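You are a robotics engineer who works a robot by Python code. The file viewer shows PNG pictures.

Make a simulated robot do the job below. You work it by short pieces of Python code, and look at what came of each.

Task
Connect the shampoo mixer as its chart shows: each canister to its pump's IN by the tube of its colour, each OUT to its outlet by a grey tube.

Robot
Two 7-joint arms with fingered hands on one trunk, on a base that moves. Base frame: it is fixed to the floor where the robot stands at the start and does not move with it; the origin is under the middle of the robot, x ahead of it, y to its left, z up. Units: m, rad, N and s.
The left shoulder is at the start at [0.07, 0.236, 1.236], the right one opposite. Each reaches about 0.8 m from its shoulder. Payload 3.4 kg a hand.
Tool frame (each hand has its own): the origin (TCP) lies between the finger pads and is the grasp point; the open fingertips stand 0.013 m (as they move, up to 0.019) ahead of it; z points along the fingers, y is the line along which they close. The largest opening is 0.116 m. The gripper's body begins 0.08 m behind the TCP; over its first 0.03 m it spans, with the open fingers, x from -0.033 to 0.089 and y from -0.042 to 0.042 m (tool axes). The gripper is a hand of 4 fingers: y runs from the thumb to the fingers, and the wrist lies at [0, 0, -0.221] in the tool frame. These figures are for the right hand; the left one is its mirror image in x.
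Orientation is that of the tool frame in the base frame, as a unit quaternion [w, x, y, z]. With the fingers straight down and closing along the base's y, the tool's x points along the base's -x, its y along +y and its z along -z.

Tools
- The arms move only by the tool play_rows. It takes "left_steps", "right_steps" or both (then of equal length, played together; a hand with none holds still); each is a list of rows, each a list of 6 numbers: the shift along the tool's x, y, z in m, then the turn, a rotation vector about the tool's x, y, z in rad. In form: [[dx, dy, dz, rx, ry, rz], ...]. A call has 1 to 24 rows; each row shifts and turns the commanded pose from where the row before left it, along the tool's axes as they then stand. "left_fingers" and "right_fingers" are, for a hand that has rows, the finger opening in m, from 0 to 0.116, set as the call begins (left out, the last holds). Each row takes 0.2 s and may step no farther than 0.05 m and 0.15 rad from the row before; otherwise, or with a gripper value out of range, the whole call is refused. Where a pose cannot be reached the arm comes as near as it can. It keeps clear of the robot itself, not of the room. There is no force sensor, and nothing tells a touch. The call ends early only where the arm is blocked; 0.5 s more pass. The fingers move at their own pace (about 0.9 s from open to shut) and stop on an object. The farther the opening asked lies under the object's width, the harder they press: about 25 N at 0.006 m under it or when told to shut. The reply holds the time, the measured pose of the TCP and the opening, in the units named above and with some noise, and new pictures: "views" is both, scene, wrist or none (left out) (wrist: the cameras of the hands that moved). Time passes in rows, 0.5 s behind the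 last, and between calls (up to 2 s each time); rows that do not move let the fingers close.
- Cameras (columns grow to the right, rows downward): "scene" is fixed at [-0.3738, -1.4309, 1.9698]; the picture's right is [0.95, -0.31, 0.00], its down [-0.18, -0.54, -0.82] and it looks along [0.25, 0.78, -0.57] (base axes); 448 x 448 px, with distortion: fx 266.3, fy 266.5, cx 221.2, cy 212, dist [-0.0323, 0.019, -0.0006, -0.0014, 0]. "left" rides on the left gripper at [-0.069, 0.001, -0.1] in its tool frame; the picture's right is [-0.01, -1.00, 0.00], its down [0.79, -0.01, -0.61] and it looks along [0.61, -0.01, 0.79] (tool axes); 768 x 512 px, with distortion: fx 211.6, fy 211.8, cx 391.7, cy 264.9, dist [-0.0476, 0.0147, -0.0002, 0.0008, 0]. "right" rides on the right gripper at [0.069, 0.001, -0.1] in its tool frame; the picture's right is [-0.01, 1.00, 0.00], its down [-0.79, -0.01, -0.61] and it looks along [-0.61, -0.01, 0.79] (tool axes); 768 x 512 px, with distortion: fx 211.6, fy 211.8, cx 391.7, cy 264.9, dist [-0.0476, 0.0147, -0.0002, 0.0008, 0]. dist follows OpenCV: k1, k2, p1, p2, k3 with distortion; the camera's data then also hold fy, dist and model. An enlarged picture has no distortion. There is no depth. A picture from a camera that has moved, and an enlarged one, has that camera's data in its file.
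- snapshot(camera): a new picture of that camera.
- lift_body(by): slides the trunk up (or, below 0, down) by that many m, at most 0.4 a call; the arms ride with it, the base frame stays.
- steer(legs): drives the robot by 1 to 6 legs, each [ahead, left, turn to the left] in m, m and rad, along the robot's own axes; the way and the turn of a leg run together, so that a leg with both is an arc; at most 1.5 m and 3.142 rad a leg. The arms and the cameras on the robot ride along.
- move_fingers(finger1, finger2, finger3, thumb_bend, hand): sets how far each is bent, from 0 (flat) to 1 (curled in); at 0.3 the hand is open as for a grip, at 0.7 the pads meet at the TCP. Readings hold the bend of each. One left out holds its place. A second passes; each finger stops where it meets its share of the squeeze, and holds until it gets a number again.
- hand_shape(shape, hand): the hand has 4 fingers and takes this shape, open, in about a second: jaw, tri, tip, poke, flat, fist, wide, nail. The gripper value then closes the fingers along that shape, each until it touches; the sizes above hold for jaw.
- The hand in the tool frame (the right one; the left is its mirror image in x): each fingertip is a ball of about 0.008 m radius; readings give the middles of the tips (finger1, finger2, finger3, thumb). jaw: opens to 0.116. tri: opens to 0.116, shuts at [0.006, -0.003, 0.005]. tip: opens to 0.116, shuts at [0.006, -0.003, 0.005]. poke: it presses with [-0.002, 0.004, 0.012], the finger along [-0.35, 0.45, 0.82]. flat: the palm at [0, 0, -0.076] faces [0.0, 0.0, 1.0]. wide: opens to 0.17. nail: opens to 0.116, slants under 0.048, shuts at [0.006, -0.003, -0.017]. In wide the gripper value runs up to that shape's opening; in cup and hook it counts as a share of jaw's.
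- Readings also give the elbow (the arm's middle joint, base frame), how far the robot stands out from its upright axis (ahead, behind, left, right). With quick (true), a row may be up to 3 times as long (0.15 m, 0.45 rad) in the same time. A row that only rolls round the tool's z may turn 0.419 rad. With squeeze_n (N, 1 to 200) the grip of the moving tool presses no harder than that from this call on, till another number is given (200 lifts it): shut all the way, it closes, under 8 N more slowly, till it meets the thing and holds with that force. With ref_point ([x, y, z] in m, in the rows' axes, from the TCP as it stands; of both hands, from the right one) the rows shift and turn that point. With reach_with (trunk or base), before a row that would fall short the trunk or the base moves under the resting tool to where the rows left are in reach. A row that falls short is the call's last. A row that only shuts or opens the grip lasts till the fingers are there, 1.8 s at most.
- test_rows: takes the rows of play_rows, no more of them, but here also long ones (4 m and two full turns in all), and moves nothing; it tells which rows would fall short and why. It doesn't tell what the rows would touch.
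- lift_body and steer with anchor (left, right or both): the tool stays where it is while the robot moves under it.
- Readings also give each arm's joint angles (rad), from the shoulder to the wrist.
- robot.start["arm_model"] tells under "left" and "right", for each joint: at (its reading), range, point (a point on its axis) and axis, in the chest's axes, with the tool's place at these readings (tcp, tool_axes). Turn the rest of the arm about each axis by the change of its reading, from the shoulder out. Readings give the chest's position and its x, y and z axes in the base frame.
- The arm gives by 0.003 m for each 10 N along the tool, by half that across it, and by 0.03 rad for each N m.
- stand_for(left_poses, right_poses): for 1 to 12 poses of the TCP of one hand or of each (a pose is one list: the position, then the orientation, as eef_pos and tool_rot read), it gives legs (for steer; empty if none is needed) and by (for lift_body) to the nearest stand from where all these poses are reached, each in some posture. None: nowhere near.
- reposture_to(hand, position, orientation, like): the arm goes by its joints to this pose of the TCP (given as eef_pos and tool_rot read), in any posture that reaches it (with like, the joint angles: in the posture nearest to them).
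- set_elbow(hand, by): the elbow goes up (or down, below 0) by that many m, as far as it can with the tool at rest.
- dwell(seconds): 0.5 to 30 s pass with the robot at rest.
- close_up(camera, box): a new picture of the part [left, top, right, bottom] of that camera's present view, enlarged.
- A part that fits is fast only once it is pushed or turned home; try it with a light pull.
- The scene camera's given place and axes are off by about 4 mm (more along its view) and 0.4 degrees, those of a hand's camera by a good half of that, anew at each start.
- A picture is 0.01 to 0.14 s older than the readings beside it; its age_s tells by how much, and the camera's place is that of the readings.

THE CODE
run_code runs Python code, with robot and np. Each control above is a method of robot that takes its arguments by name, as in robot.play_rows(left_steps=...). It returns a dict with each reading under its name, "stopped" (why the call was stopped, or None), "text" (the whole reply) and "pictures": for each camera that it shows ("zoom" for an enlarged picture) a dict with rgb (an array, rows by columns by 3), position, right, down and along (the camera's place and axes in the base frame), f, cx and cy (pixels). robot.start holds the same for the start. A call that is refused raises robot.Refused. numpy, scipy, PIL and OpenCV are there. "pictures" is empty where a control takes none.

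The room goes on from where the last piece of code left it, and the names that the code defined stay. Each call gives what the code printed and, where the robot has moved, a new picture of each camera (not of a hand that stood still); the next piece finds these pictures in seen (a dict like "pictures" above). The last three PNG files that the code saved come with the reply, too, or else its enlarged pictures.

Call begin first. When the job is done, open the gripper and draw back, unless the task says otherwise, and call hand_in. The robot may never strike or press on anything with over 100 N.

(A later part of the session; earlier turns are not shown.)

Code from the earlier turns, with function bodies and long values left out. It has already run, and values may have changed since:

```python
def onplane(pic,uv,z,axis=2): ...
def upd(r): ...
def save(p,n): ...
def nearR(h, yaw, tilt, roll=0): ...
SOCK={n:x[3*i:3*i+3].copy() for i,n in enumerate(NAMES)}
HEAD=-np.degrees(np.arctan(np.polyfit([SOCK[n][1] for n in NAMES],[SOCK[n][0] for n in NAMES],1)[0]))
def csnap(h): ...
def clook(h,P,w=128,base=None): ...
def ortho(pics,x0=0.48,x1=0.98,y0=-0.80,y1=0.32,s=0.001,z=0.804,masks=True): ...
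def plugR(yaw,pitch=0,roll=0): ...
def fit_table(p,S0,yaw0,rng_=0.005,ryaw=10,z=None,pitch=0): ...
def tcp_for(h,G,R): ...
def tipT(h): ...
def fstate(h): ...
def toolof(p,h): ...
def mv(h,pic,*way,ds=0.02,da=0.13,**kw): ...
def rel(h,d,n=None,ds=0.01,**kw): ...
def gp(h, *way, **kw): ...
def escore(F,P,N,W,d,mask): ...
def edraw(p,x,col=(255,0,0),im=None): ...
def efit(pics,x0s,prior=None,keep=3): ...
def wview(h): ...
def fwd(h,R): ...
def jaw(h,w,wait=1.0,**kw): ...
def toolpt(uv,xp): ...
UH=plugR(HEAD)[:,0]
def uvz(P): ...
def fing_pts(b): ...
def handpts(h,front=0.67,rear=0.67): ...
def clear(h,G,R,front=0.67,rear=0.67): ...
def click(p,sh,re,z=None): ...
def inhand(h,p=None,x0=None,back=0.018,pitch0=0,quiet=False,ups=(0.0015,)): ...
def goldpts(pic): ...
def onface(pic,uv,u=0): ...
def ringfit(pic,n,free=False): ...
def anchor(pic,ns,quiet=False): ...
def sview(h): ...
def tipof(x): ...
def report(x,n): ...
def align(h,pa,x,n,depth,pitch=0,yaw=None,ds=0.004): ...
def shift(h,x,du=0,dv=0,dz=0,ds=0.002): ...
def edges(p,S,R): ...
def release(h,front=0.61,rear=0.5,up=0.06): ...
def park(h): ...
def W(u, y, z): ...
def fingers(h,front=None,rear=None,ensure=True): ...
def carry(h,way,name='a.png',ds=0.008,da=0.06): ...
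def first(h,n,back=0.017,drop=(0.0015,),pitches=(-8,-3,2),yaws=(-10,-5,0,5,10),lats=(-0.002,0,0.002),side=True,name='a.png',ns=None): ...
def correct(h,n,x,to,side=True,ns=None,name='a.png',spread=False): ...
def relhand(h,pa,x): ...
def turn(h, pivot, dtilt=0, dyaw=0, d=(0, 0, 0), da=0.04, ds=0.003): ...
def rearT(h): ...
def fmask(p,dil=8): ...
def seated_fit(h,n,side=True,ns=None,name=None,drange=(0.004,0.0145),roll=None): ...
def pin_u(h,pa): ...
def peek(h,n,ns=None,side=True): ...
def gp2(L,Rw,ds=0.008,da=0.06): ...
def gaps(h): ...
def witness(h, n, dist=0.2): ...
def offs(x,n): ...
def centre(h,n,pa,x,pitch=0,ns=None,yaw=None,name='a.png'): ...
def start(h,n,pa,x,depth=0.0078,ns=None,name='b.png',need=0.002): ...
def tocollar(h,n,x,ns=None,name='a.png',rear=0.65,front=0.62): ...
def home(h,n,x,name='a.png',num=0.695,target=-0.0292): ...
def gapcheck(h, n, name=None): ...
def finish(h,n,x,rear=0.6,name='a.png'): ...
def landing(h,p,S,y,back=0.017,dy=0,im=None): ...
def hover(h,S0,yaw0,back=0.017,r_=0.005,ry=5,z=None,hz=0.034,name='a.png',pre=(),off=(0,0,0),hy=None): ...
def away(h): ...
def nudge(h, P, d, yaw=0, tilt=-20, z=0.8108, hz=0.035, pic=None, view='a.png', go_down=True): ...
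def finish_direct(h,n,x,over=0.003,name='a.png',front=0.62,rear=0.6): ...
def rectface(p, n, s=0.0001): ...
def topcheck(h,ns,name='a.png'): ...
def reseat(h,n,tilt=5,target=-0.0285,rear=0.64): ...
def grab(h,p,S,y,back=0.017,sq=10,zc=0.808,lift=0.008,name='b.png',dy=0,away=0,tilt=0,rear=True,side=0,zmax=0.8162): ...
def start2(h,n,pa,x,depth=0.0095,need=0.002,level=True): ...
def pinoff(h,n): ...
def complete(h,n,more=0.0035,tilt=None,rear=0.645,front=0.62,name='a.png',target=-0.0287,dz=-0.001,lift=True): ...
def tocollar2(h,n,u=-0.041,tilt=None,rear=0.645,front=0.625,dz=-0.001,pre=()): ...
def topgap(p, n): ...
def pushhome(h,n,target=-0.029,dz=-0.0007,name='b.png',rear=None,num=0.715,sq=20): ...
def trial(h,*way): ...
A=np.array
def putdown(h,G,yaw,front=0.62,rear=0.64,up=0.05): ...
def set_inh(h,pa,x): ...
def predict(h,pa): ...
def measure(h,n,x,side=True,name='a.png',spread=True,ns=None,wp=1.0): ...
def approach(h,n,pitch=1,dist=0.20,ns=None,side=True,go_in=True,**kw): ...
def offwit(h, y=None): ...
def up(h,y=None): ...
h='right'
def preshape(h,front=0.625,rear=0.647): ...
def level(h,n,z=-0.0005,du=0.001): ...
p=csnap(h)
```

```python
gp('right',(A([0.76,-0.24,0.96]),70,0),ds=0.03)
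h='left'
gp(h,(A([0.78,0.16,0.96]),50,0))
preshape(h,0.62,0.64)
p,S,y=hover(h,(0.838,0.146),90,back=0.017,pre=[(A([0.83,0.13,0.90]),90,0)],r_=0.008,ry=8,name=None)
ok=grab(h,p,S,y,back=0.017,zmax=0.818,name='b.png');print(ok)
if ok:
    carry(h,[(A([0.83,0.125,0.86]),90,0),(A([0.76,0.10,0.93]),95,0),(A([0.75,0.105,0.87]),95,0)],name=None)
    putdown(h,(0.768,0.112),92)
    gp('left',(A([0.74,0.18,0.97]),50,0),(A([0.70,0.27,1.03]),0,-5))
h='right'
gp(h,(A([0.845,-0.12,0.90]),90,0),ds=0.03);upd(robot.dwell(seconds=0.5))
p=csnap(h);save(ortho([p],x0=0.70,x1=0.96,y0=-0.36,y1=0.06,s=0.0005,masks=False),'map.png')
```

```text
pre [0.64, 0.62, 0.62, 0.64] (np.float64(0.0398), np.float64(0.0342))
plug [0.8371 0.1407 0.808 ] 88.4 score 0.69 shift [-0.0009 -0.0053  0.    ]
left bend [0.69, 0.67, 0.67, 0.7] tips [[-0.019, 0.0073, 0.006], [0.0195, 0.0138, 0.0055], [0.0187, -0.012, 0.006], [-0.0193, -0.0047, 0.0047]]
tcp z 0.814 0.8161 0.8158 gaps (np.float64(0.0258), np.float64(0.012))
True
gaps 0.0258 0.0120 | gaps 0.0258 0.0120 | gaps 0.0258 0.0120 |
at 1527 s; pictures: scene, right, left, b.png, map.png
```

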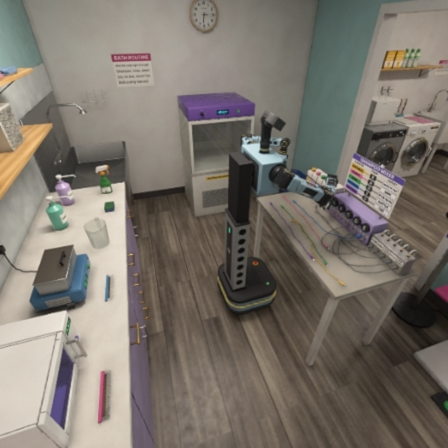

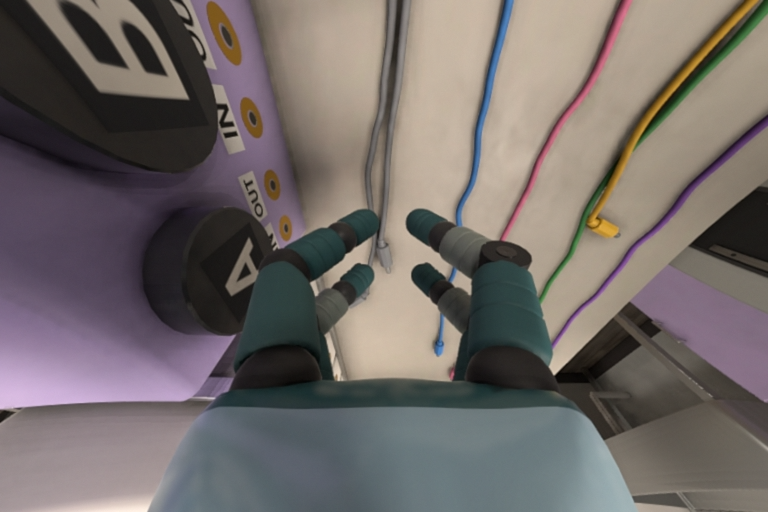

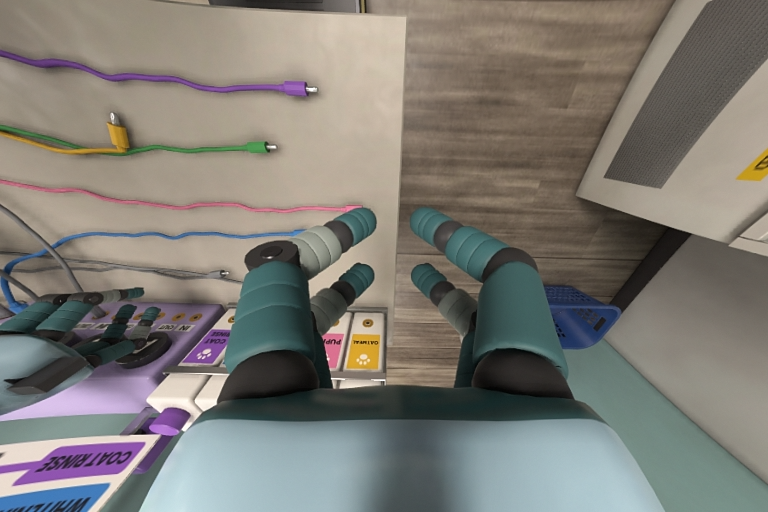

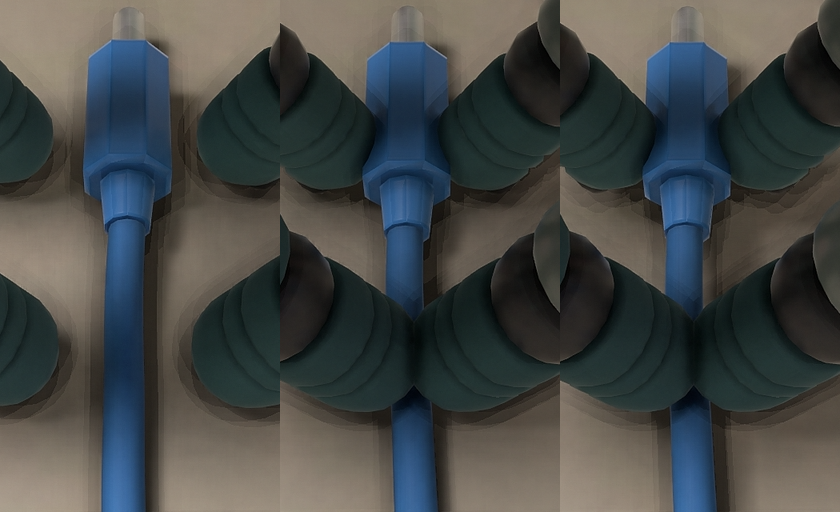

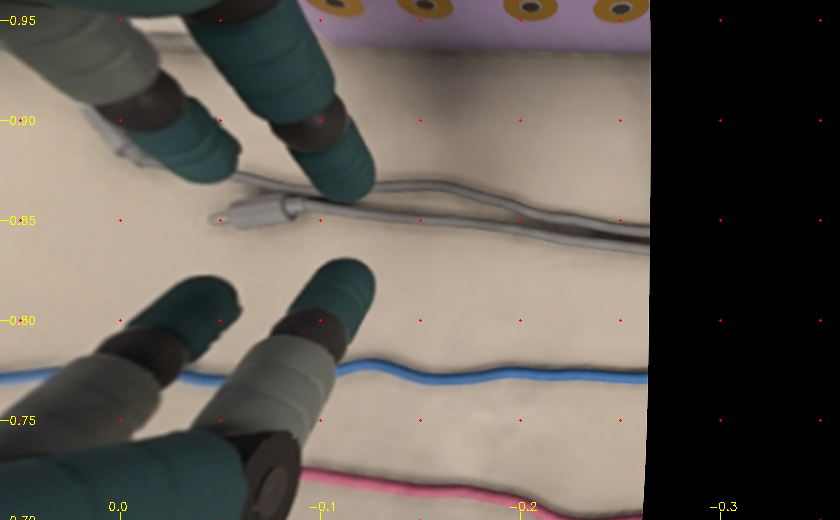

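```python
def nudgeF(h,P,d,yaw=0,tilt=0,z=0.8108,hz=0.035,view='a.png',pre=()):
    R=nearR(h,yaw,tilt);P=A([P[0],P[1],z]);d=A([d[0],d[1],0.])
    for Q in (P,P+d,P+[0,0,hz]):
        c_=clear(h,Q,R,0.69,0.69);assert c_[1]>0.003,c_
    gp(h,*pre,(P+[0,0,hz],yaw,tilt),ds=0.02);upd(robot.dwell(seconds=0.5))
    p=csnap(h)
    mv(h,p,(tcp_for(h,P+[0,0,0.012],R),R),(tcp_for(h,P,R),R),ds=0.005);upd(robot.dwell(seconds=0.5))
    b1=wview(h);pt,Rt=toolof(b1,h);print('front pair at',pt+Rt@tipT(h))
    rel(h,d,ds=0.004);upd(robot.dwell(seconds=0.5));b2=wview(h)
    rel(h,-0.003*d/np.linalg.norm(d)+[0,0,0.004]);rel(h,[0,0,hz],ds=0.012)
    if view: save(np.hstack([b1['rgb'][:360,134:634],b2['rgb'][:360,134:634]]),view)
fingers(h,0.685,0.60)
nudgeF(h,(0.873,-0.076),(-0.034,0),yaw=10,tilt=0,z=0.815,pre=[(A([0.84,-0.10,0.89]),45,0)])
preshape(h)
gp(h,(A([0.825,-0.11,0.88]),90,0),ds=0.03);upd(robot.dwell(seconds=0.5))
p=csnap(h);save(ortho([p],x0=0.74,x1=0.94,y0=-0.26,y1=0.06,s=0.0005,masks=False),'map.png')
```

```text
front pair at [ 0.8718 -0.0749  0.8146]
pre [0.64, 0.62, 0.62, 0.64] (np.float64(0.0398), np.float64(0.0322))
at 1545 s; pictures: scene, right, a.png, map.png
```

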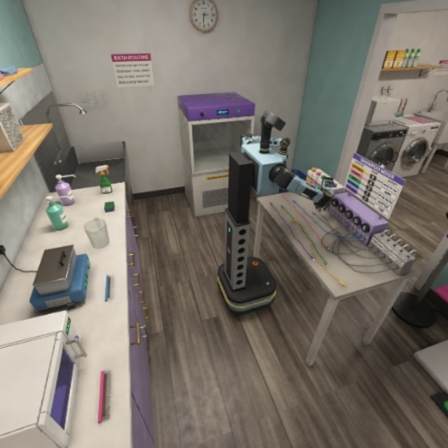

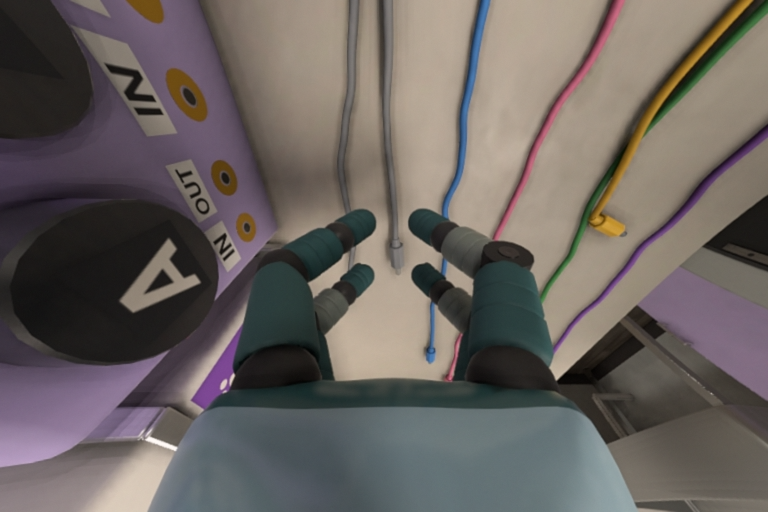

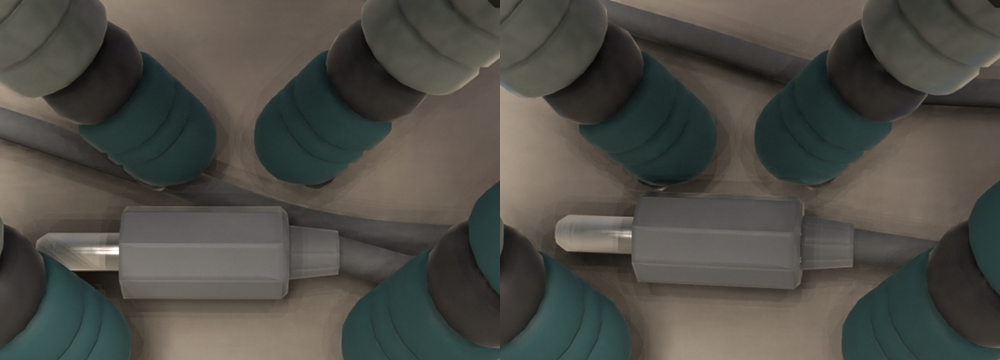

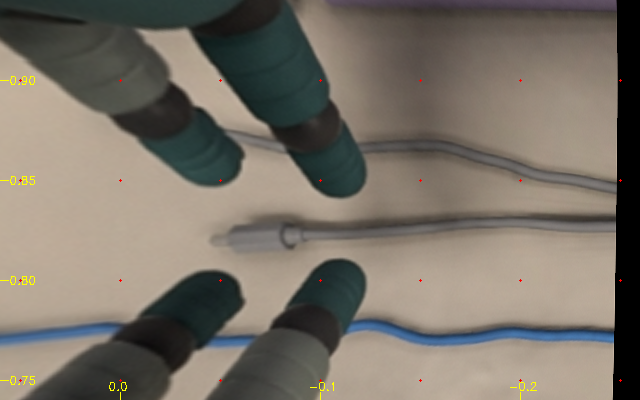

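```python
p,S,y=hover(h,(0.821,-0.060),93,back=0.019,r_=0.007,ry=8,name='c.png')
ok=grab(h,p,S,y,back=0.019,zmax=0.817);print(ok)
n='Bo';Gf=SOCK[n]-0.058*UH;Gf[2]=0.848
if ok and gaps(h)[1]>0.0145:
    ok=carry(h,[(A([0.815,-0.09,0.86]),88,0),(A([0.765,-0.14,0.93]),50,0),(A([0.765,-0.215,0.92]),12,0),(A([0.82,-0.24,0.87]),0,4),(Gf,HEAD,6)])
```

```text
plug [ 0.8203 -0.0629  0.808 ] 93.8 score 0.44 shift [-0.0007 -0.0029  0.    ]
right bend [0.69, 0.66, 0.68, 0.7] tips [[0.019, 0.0092, 0.0065], [-0.019, 0.0129, 0.0047], [-0.0189, -0.0115, 0.005], [0.019, -0.0089, 0.0064]]
tcp z 0.8138 0.8145 0.8162 gaps (np.float64(0.0244), np.float64(0.0181))
True
gaps 0.0244 0.0181 | gaps 0.0244 0.0184 | gaps 0.0244 0.0184 | go err (array([-0.    , -0.0034, -0.0011]), array([ 0.3557, -0.0131, -0.3317]))
gaps 0.0244 0.0184 | gaps 0.0244 0.0184 |
at 1569 s; pictures: scene, right, c.png, b.png, a.png
```

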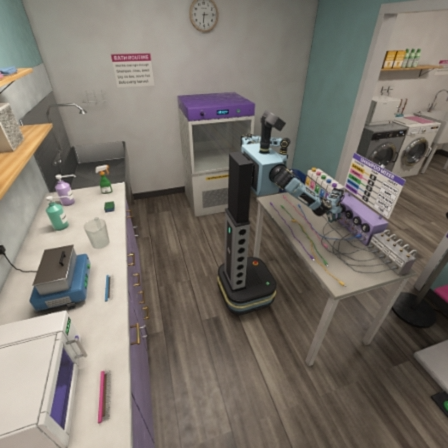

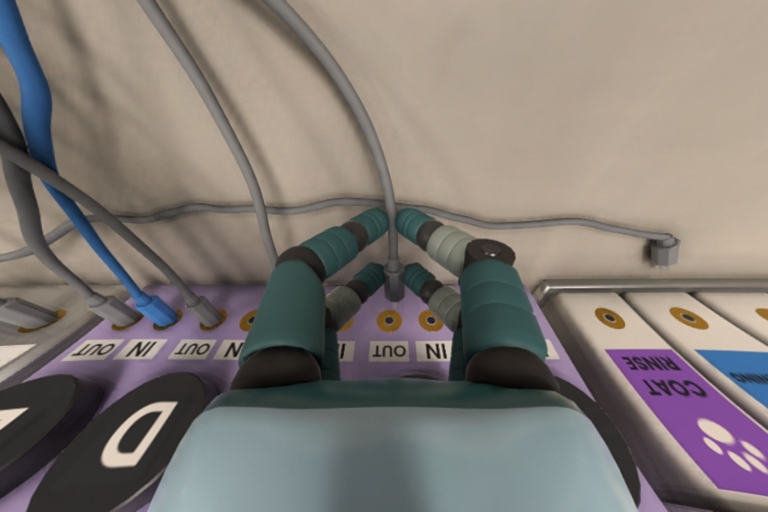

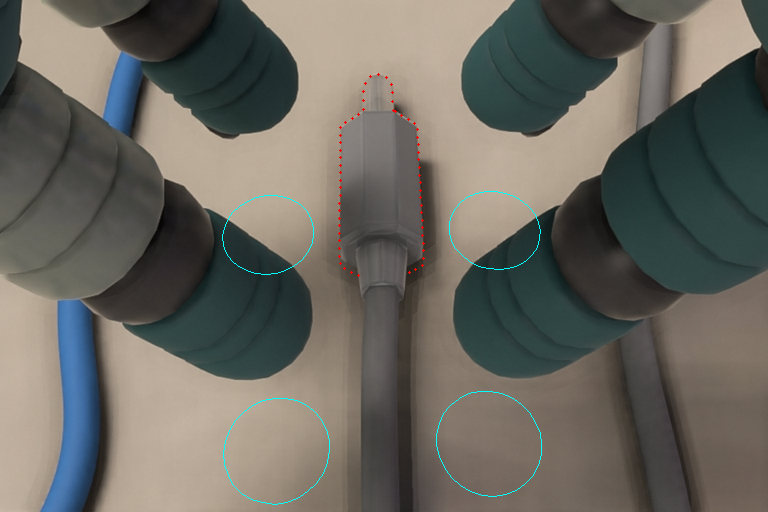

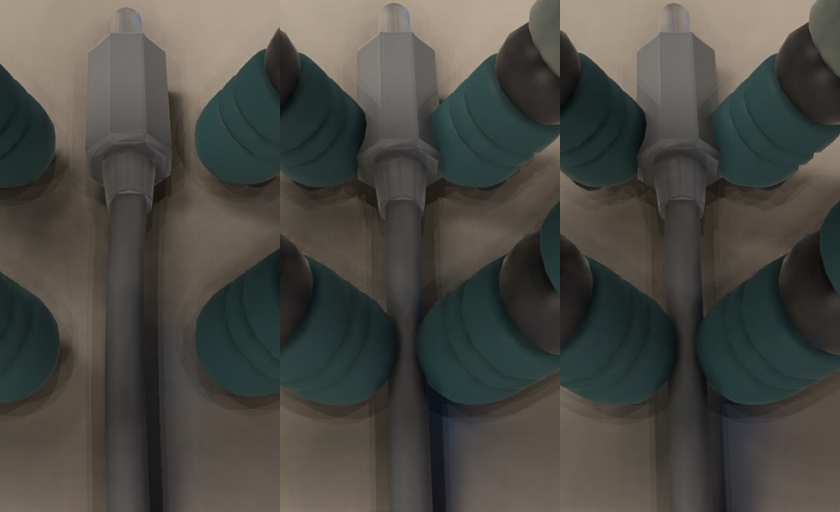

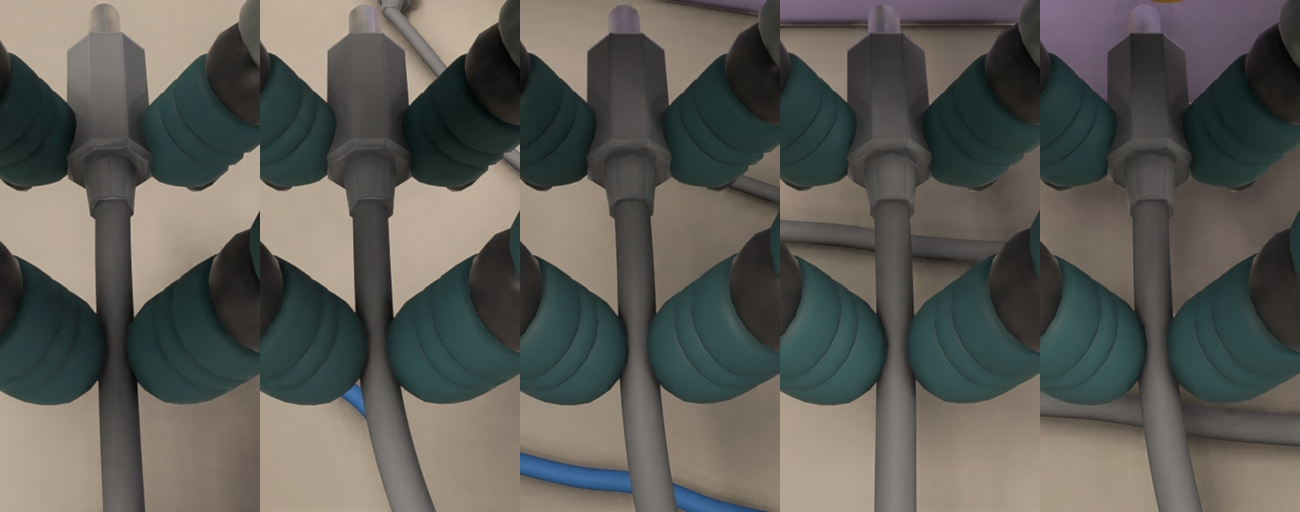

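```python
x,pa=approach(h,'Bo',pitch=6,dist=0.20,ns=['Bi','Ao'],back=0.019)
```

```text
tip depth -25.1 left 4.2 up 2.7 mm; yaw err 1.5 pitch 1.2 roll 3
rel. hand: yaw 1.3 pitch -4.6 | pinch back 18.8 side -2.4 above axis 0.0 mm, score 0.359
clear ('pump', np.float64(0.0191))
   pred -6.8 0.8 1.0 | tip depth -6.2 left 0.7 up 1.6 mm; yaw err -0.5 pitch 7.4 roll 3
   pred -3.4 -0.2 -0.7 | tip depth -2.9 left -0.3 up -0.0 mm; yaw err -0.4 pitch 7.3 roll 3
(np.float64(0.0244), np.float64(0.0184))
extra tilt 0.0 ('pump', np.float64(0.0051)) raise 2.1
pinch u -25.9 left -1.9 up -2.5 gap 24.4
depth by travel 7.3 (np.float64(0.0244), np.float64(0.0184))
at 1611 s; pictures: scene, right, left, a.png, b.png
```

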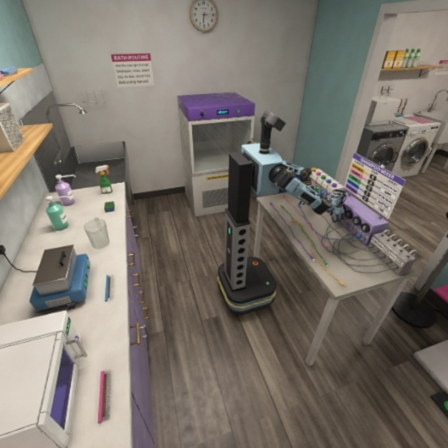

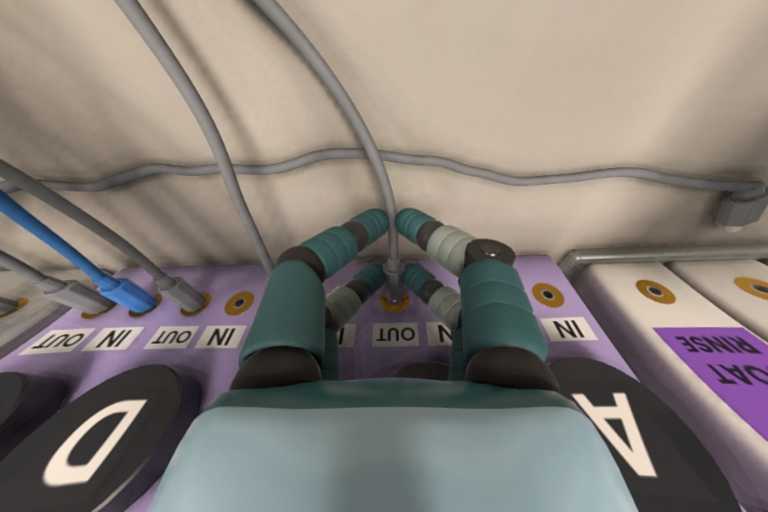

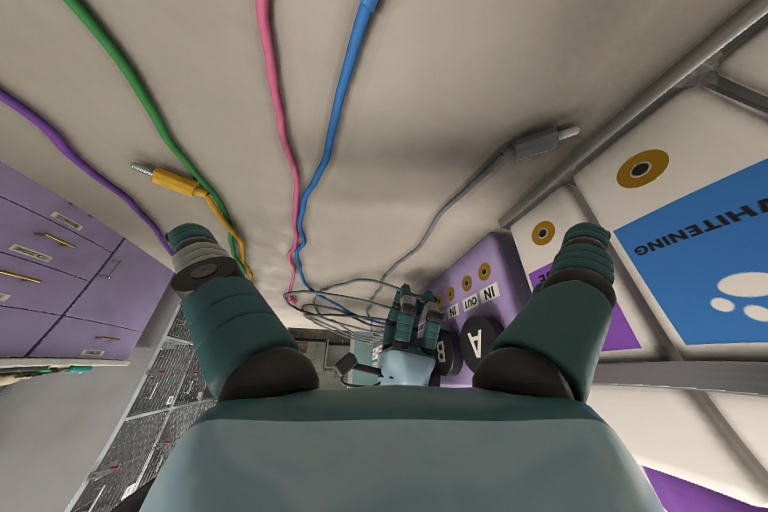

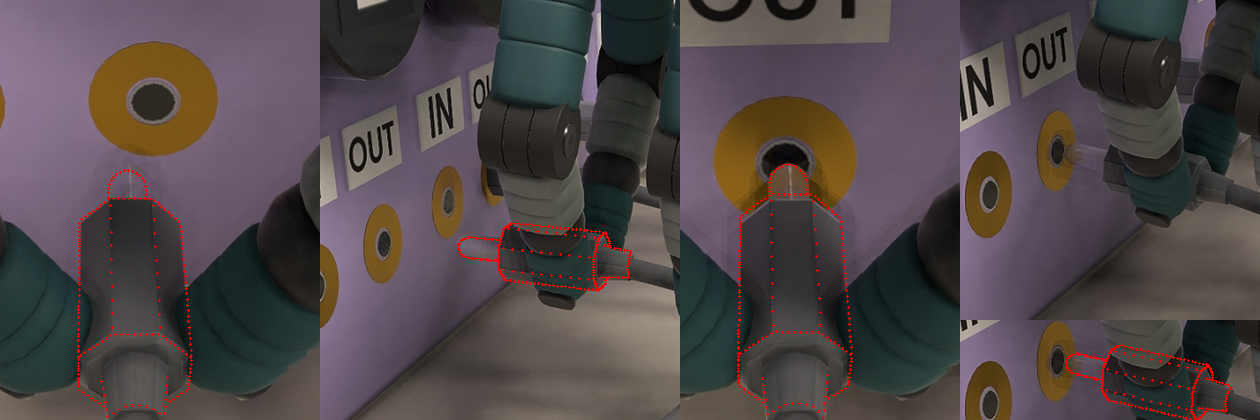

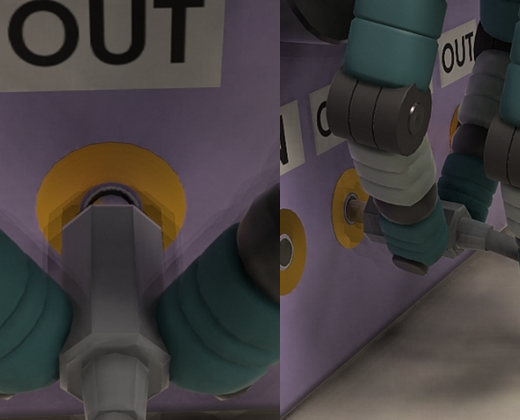

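```python
save(level(h,'Bo',z=-0.0007),'b.png')
im=complete(h,'Bo',more=0.003,front=0.625,rear=0.65)
```

```text
pinch u -25.2 left -1.8 up -0.8 gap 24.4
pinch u -22.5 left -1.9 up -1.1 gap 24.4
pinch u -39.9 left 0.1 up -1.5 gap 40.0
at 1621 s; pictures: scene, right, b.png, a.png
```

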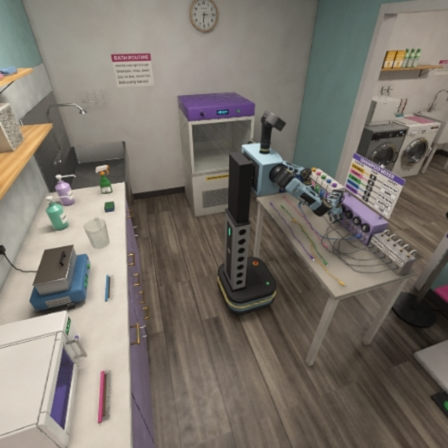

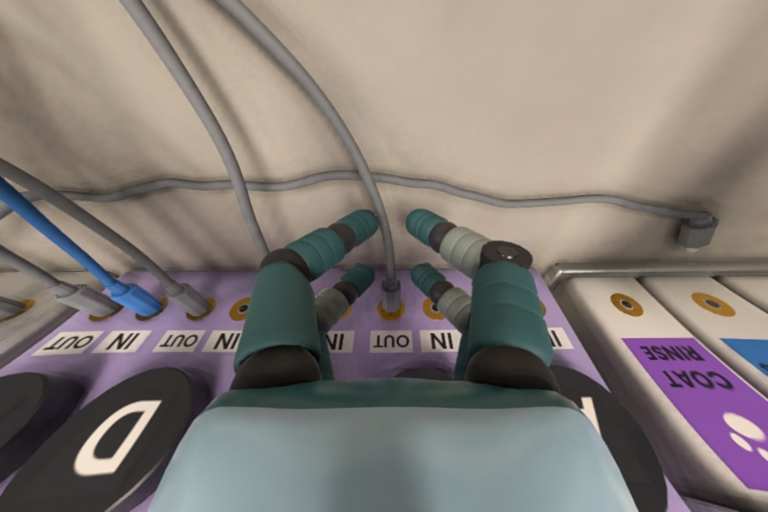

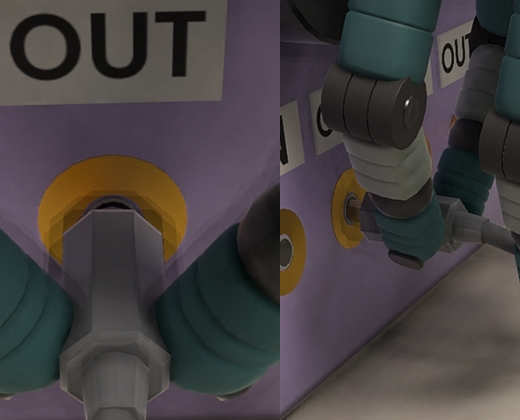

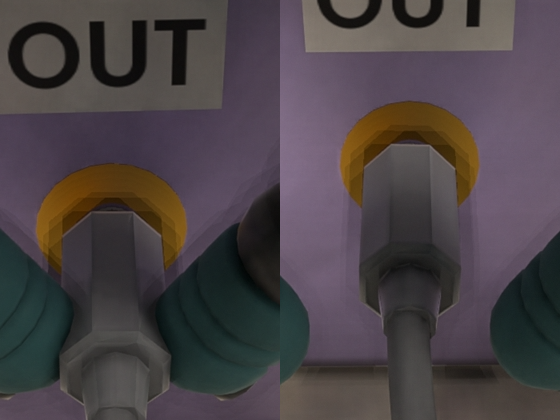

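```python
im=pushhome(h,'Bo')
offwit('left',0.30)
gp(h,(A([0.82,-0.22,0.94]),0,5),(A([0.84,-0.05,0.90]),15,5),ds=0.03);upd(robot.dwell(seconds=0.5))
p=clook(h,A([0.89,-0.01,0.808]),170);S,y,s=fit_table(p,A([0.905,0.003,0.808]),35,0.008,12);print(S,y,s)
save(landing(h,p,S,y,0.018),'a.png')
for yw in (35,45,55,65):
    print(yw,[clear(h,S-0.018*plugR(y)[:,0],nearR(h,yw,t),0.62,0.64) for t in (0,3)])
```

```text
right bend [0.65, 0.69, 0.69, 0.65] tips [[0.0187, 0.0142, 0.005], [-0.0192, 0.0096, 0.004], [-0.019, -0.0094, 0.0037], [0.0181, -0.0145, 0.0051]]
[(-39.8, 19.0), (-39.0, 19.0), (-35.3, 18.0), (-32.4, 18.0), (-30.0, 17.4), (-29.8, 17.4), (-28.7, 20.8)]
pinch u -28.7 left 0.3 up -0.2 gap 20.8
pinch u -28.9 left 0.3 up -0.4 gap 20.8
[0.8937 0.0002 0.808 ] 36.823015727247274 0.3563477098941803
35 [('rail', np.float64(0.0146)), ('rail', np.float64(0.019))]
45 [('rail', np.float64(0.0108)), ('rail', np.float64(0.0146))]
55 [('rail', np.float64(0.008)), ('rail', np.float64(0.011))]
65 [('canister', np.float64(0.0061)), ('canister', np.float64(0.0071))]
at 1644 s; pictures: scene, right, left, b.png, a.png
```

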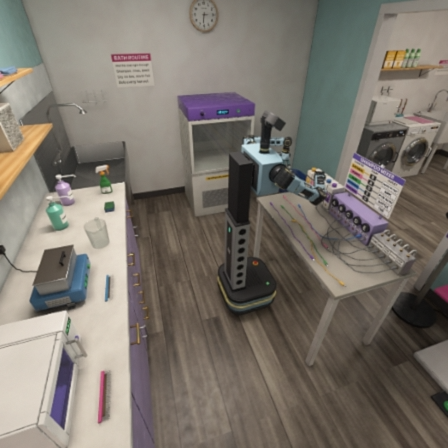

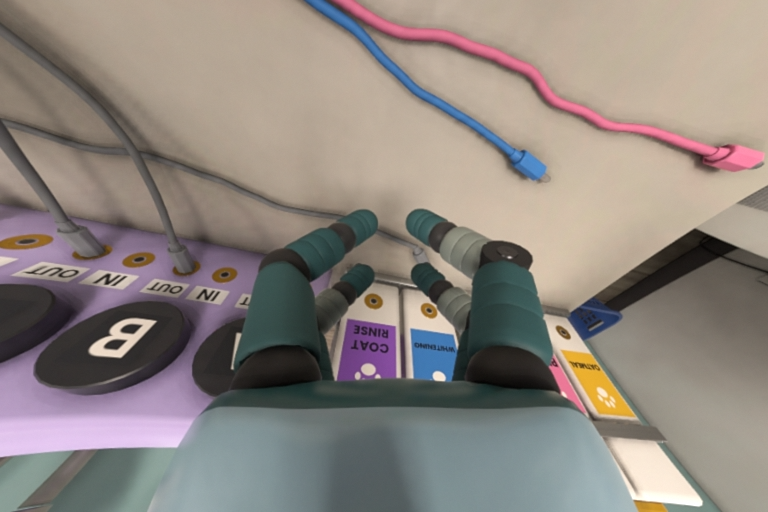

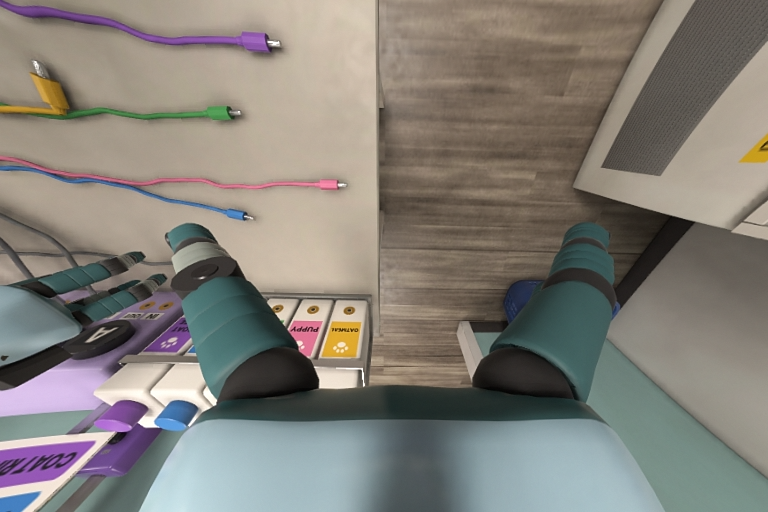

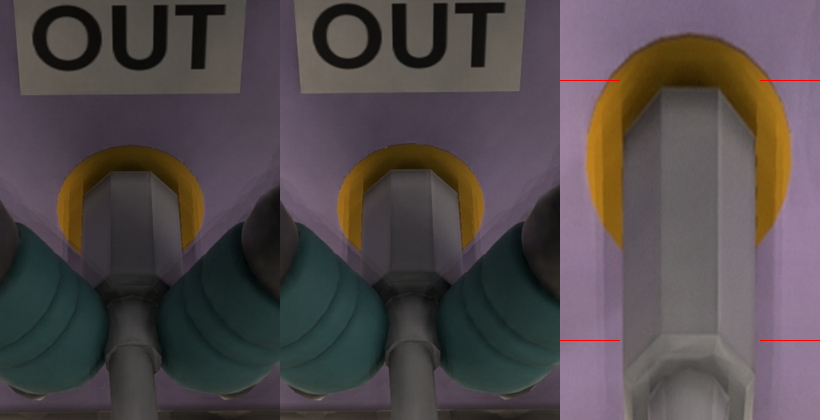

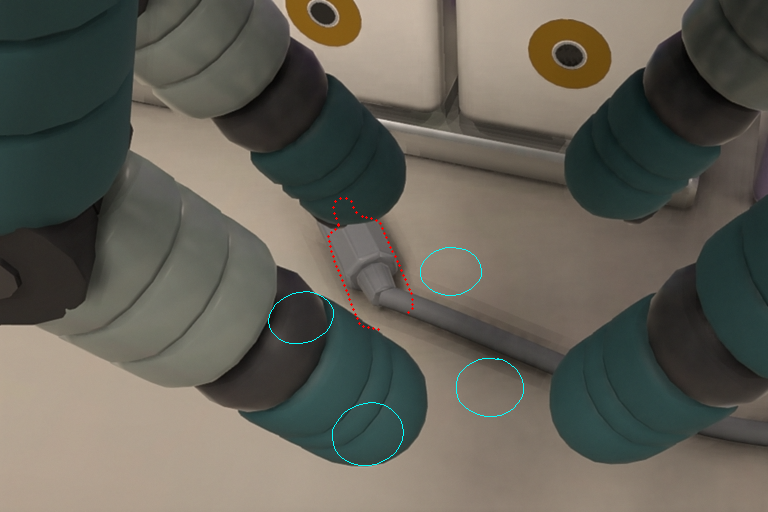

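```python
gp(h,(A([0.86,-0.03,0.865]),35,5),ds=0.02);upd(robot.dwell(seconds=0.5))
p=clook(h,A([0.89,-0.01,0.808]),170);S,y,s=fit_table(p,A([0.905,0.003,0.808]),38,0.006,10);print(S,y,s)
save(landing(h,p,S,y,0.018),'a.png')
for yw in (45,55,65):
    print(yw,[clear(h,S-0.02*plugR(y)[:,0],nearR(h,yw,t),0.62,0.64) for t in (0,3,6)])
```

```text
[0.903 0.008 0.808] 39.594147640196695 0.4153696298599243
45 [('rail', np.float64(0.0026)), ('rail', np.float64(0.0064)), ('canister', np.float64(0.0096))]
55 [('rail', np.float64(-0.0002)), ('rail', np.float64(0.0028)), ('canister', np.float64(0.0043))]
65 [('canister', np.float64(-0.0021)), ('canister', np.float64(-0.0011)), ('canister', np.float64(-0.0001))]
at 1646 s; pictures: scene, right, a.png
```

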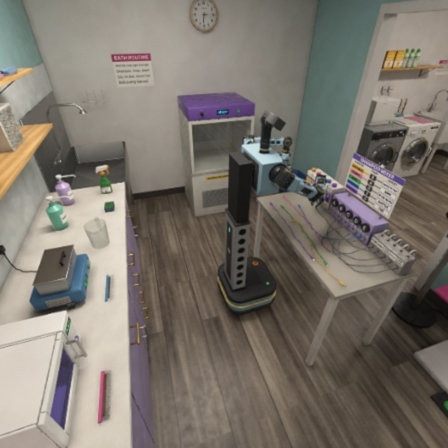

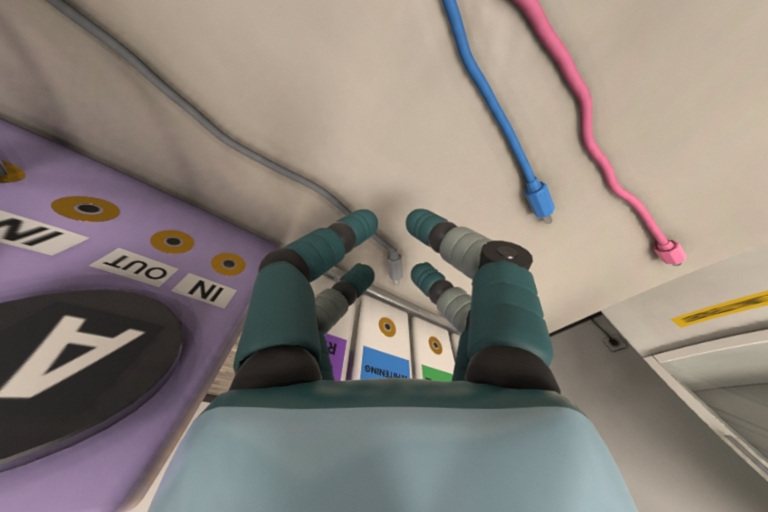

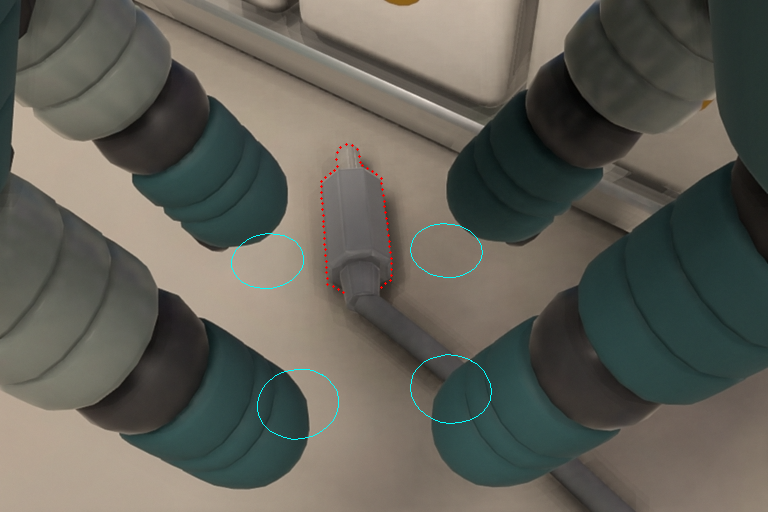

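```python
fingers(h,0.63,0.45);fstate(h)
G=S-0.02*plugR(y)[:,0];print(clear(h,G,nearR(h,y,2),0.63,0.45))
gp(h,(G+[0,0,0.034],y,2),ds=0.01);upd(robot.dwell(seconds=0.5))
p=clook(h,S-0.028*plugR(y)[:,0],170);S,y,s=fit_table(p,S,y,0.003,3);print(S,y,s)
save(landing(h,p,S,y,0.02),'a.png')
```

```text
right bend [0.45, 0.63, 0.63, 0.45] tips [[0.0193, 0.0444, 0.0053], [-0.0188, 0.0194, 0.0049], [-0.0185, -0.018, 0.0049], [0.0185, -0.0438, 0.0052]]
('rail', np.float64(0.0073))
Traceback (most recent call last):
  File "code159", line 3, in <module>
    gp(h,(G+[0,0,0.034],y,2),ds=0.01);upd(robot.dwell(seconds=0.5))
    ~~^^^^^^^^^^^^^^^^^^^^^^^^^^^^^^^
  File "code26", line 7, in gp
    return go(h,*W,**kw)
  File "code11", line 7, in go
    raise RuntimeError(t)
RuntimeError: right hand would fall short: row 5 (row 5: the arm is stretched; short by 0.008 m and 0.017 rad; the last pose is in reach with the trunk moved by -0.05 m; with reach_with the robot looks for a place from which the rows are in reach)
right fingertips at the last pose, as now bent (base frame): [[0.831, 0.006, 0.841], [0.876, 0.011, 0.842], [0.899, -0.017, 0.842], [0.887, -0.061, 0.841]]
at 1650 s; pictures: scene, right
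```

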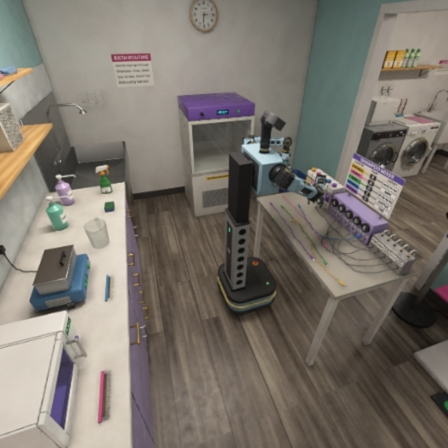

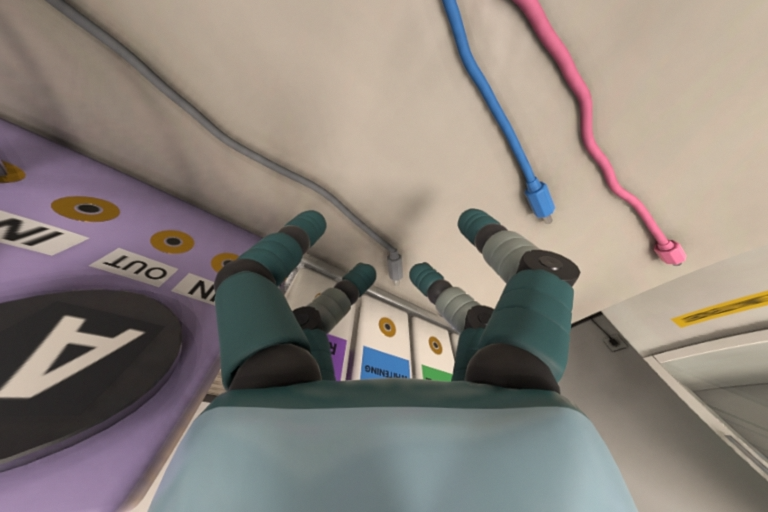

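```python
r=upd(robot.lift_body(by=-0.07,anchor='both'));print(r['text'])
z=robot.close_up(camera='scene',box=[190,190,370,370]);pz=z['pictures']['zoom'];save(pz['rgb'],'b.png');print(pz['rgb'].shape)
```

```text
time: 1651.3
left_eef_pos: [0.7215, 0.3028, 1.0303]
left_tool_rot: [-0.001, 0.999, -0.001, -0.046]
left_gripper_width: 0.1725
left_shape: fingers
left_bend: [0.0, 0.0, 0.0, 0.01]
left_fingertips: [[-0.0193, 0.0946, -0.0137], [0.0193, 0.0947, -0.0142], [0.0196, -0.0917, -0.011], [-0.0192, -0.092, -0.0119]]
left_joint angles: [1.124, 1.257, -0.909, 1.918, 1.573, -1.909, -0.946]
left_elbow: [0.4807, 0.4456, 1.1741]
right_eef_pos: [0.8437, -0.0406, 0.8684]
right_tool_rot: [0.039, -0.303, 0.952, 0.014]
right_gripper_width: 0.0733
right_shape: fingers
right_bend: [0.45, 0.63, 0.63, 0.45]
right_fingertips: [[0.0193, 0.0444, 0.0053], [-0.0188, 0.0194, 0.0049], [-0.0185, -0.018, 0.0049], [0.0185, -0.0438, 0.0052]]
right_joint angles: [1.115, 0.117, -1.239, 1.152, 1.023, -1.534, -1.243]
right_elbow: [0.6278, -0.2851, 1.0928]
trunk travel left (down, up): [-0.709, 0.231]
robot x, y, heading: [0.307, -0.0462, -0.001]
stands out: [0.59, 0.263, 0.562, 0.313]
chest position: [0.3107, -0.043, 1.2046]
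chest axes: [[1.0, 0.0004, -0.003], [-0.0005, 1.0, -0.0013], [0.003, 0.0013, 1.0]]
(448, 448, 3)
at 1651 s; pictures: scene, b.png
```

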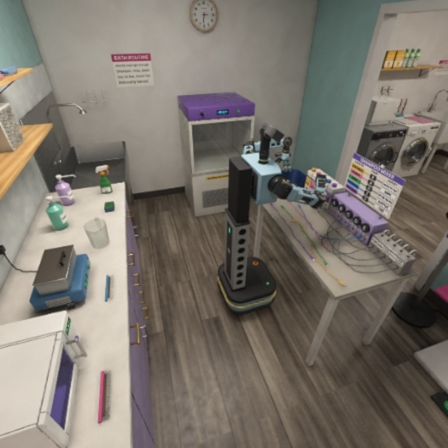

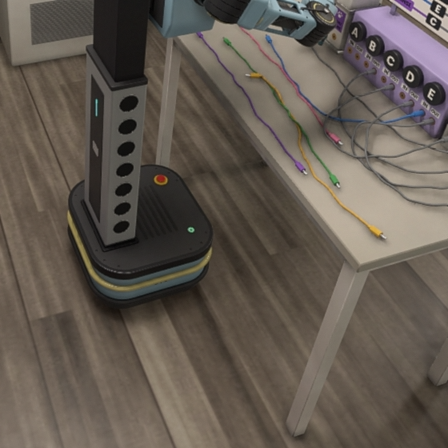

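```python
print('right leg',onplane(pz,A([297.,432]),0.0),'base corners',[onplane(pz,A(u,float),0.22) for u in [(211,235),(165,168),(110,278),(70,200)]])
print('left leg at z=.3..',[onplane(pz,A([165.,165]),zz) for zz in (0.0,0.05,0.1)],onplane(pz,A([177.,42]),0.76))
gp(h,(G+[0,0,0.034],y,2),ds=0.01);upd(robot.dwell(seconds=0.5))
p=clook(h,S-0.028*plugR(y)[:,0],170);S,y,s=fit_table(p,S,y,0.003,3);print(S,y,s)
save(landing(h,p,S,y,0.02),'a.png')
```

```text
right leg [ 0.514  -0.7542  0.    ] base corners [array([ 0.5018, -0.1946,  0.22  ]), array([0.4854, 0.1409, 0.22  ]), array([ 0.1209, -0.2482,  0.22  ]), array([0.0991, 0.0998, 0.22  ])]
left leg at z=.3.. [array([0.6008, 0.3548, 0.    ]), array([0.5761, 0.3095, 0.05  ]), array([0.5514, 0.2641, 0.1   ])] [0.5012 0.1803 0.76  ]
[0.9028 0.007  0.808 ] 39.85658126536753 0.45057129859924316
at 1653 s; pictures: scene, right, a.png
```

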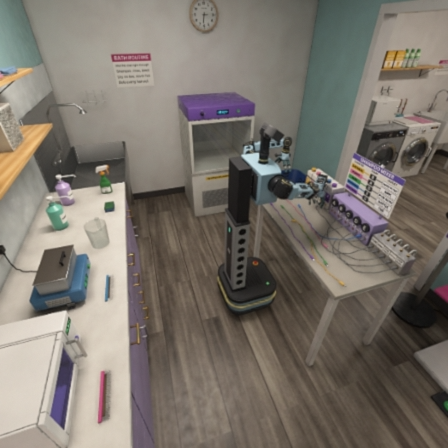

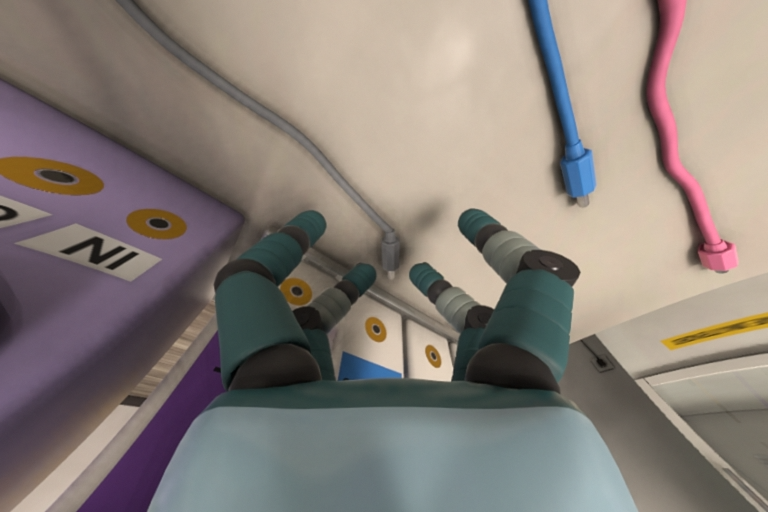

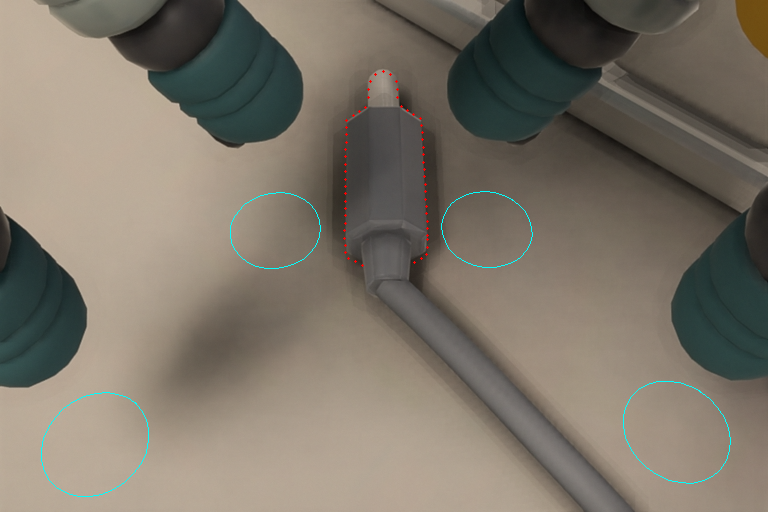

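```python
ok=grab(h,p,S,y,back=0.019,tilt=1,rear=False,zmax=0.818,lift=0.008);print(ok)
if ok:
    gp(h,(A([0.865,-0.02,0.825]),60,0),(A([0.83,-0.025,0.825]),95,0),ds=0.008,da=0.06);print(gaps(h))
    putdown(h,(0.828,-0.025),97,front=0.62,rear=0.45,up=0.03)
    preshape(h)
    p,S,y=hover(h,(0.826,-0.006),97,back=0.019,r_=0.008,ry=12)
```

```text
right bend [0.45, 0.65, 0.65, 0.45] tips [[0.0185, 0.0432, 0.0044], [-0.0189, 0.0151, 0.005], [-0.0187, -0.0139, 0.0063], [0.0185, -0.0438, 0.0052]]
tcp z 0.8132 0.814 0.814 gaps (np.float64(0.029), np.float64(0.087))
True
(np.float64(0.029), np.float64(0.087))
pre [0.64, 0.62, 0.62, 0.64] (np.float64(0.0391), np.float64(0.0335))
plug [0.8177 0.0024 0.808 ] 85.2 score 0.16 shift [-0.0083  0.0084  0.    ]
at 1676 s; pictures: scene, right, b.png, a.png
```

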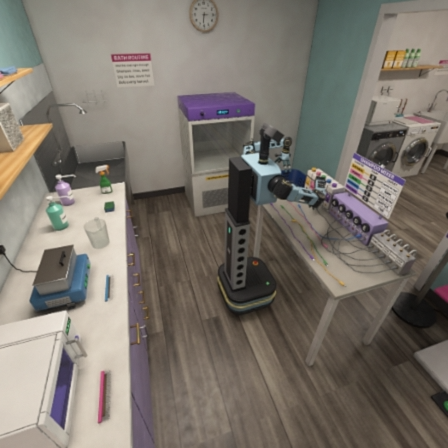

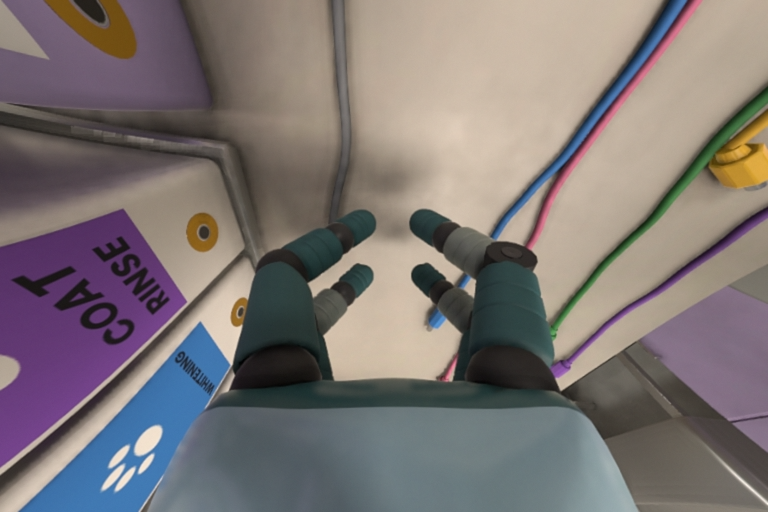

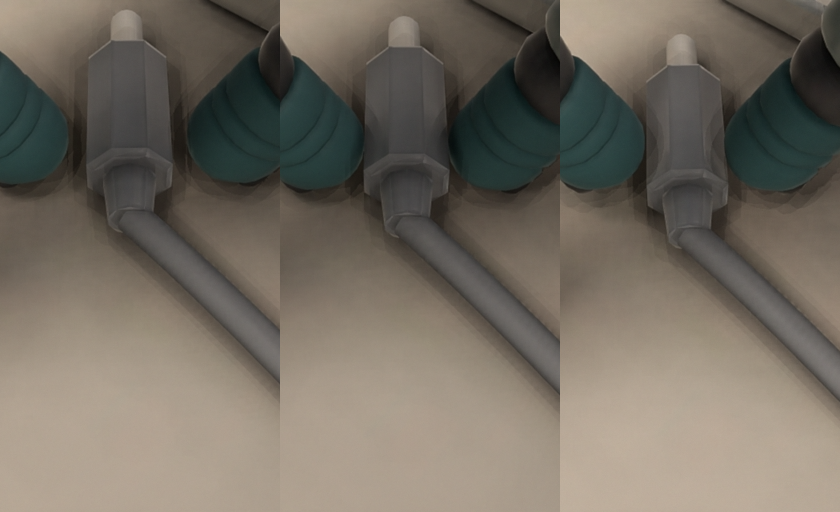

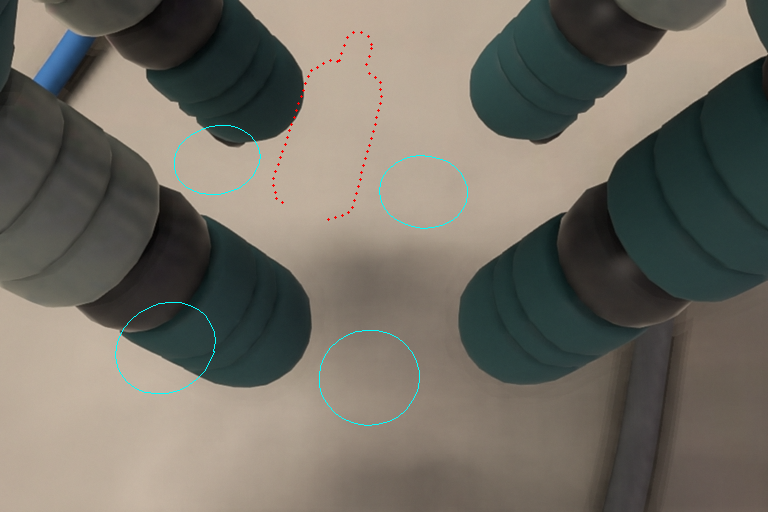

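```python
fingers(h,0.63,0.45)
gp(h,(A([0.85,-0.03,0.865]),60,2),(A([0.86,-0.03,0.865]),38,3),ds=0.02);upd(robot.dwell(seconds=0.5))
p=clook(h,A([0.89,-0.01,0.808]),170);S,y,s=fit_table(p,A([0.903,0.007,0.808]),42,0.008,15);print(S,y,s)
save(landing(h,p,S,y,0.019),'a.png')
```

```text
[0.9023 0.0088 0.808 ] 40.92730312854937 0.41384726762771606
at 1681 s; pictures: scene, right, a.png
```

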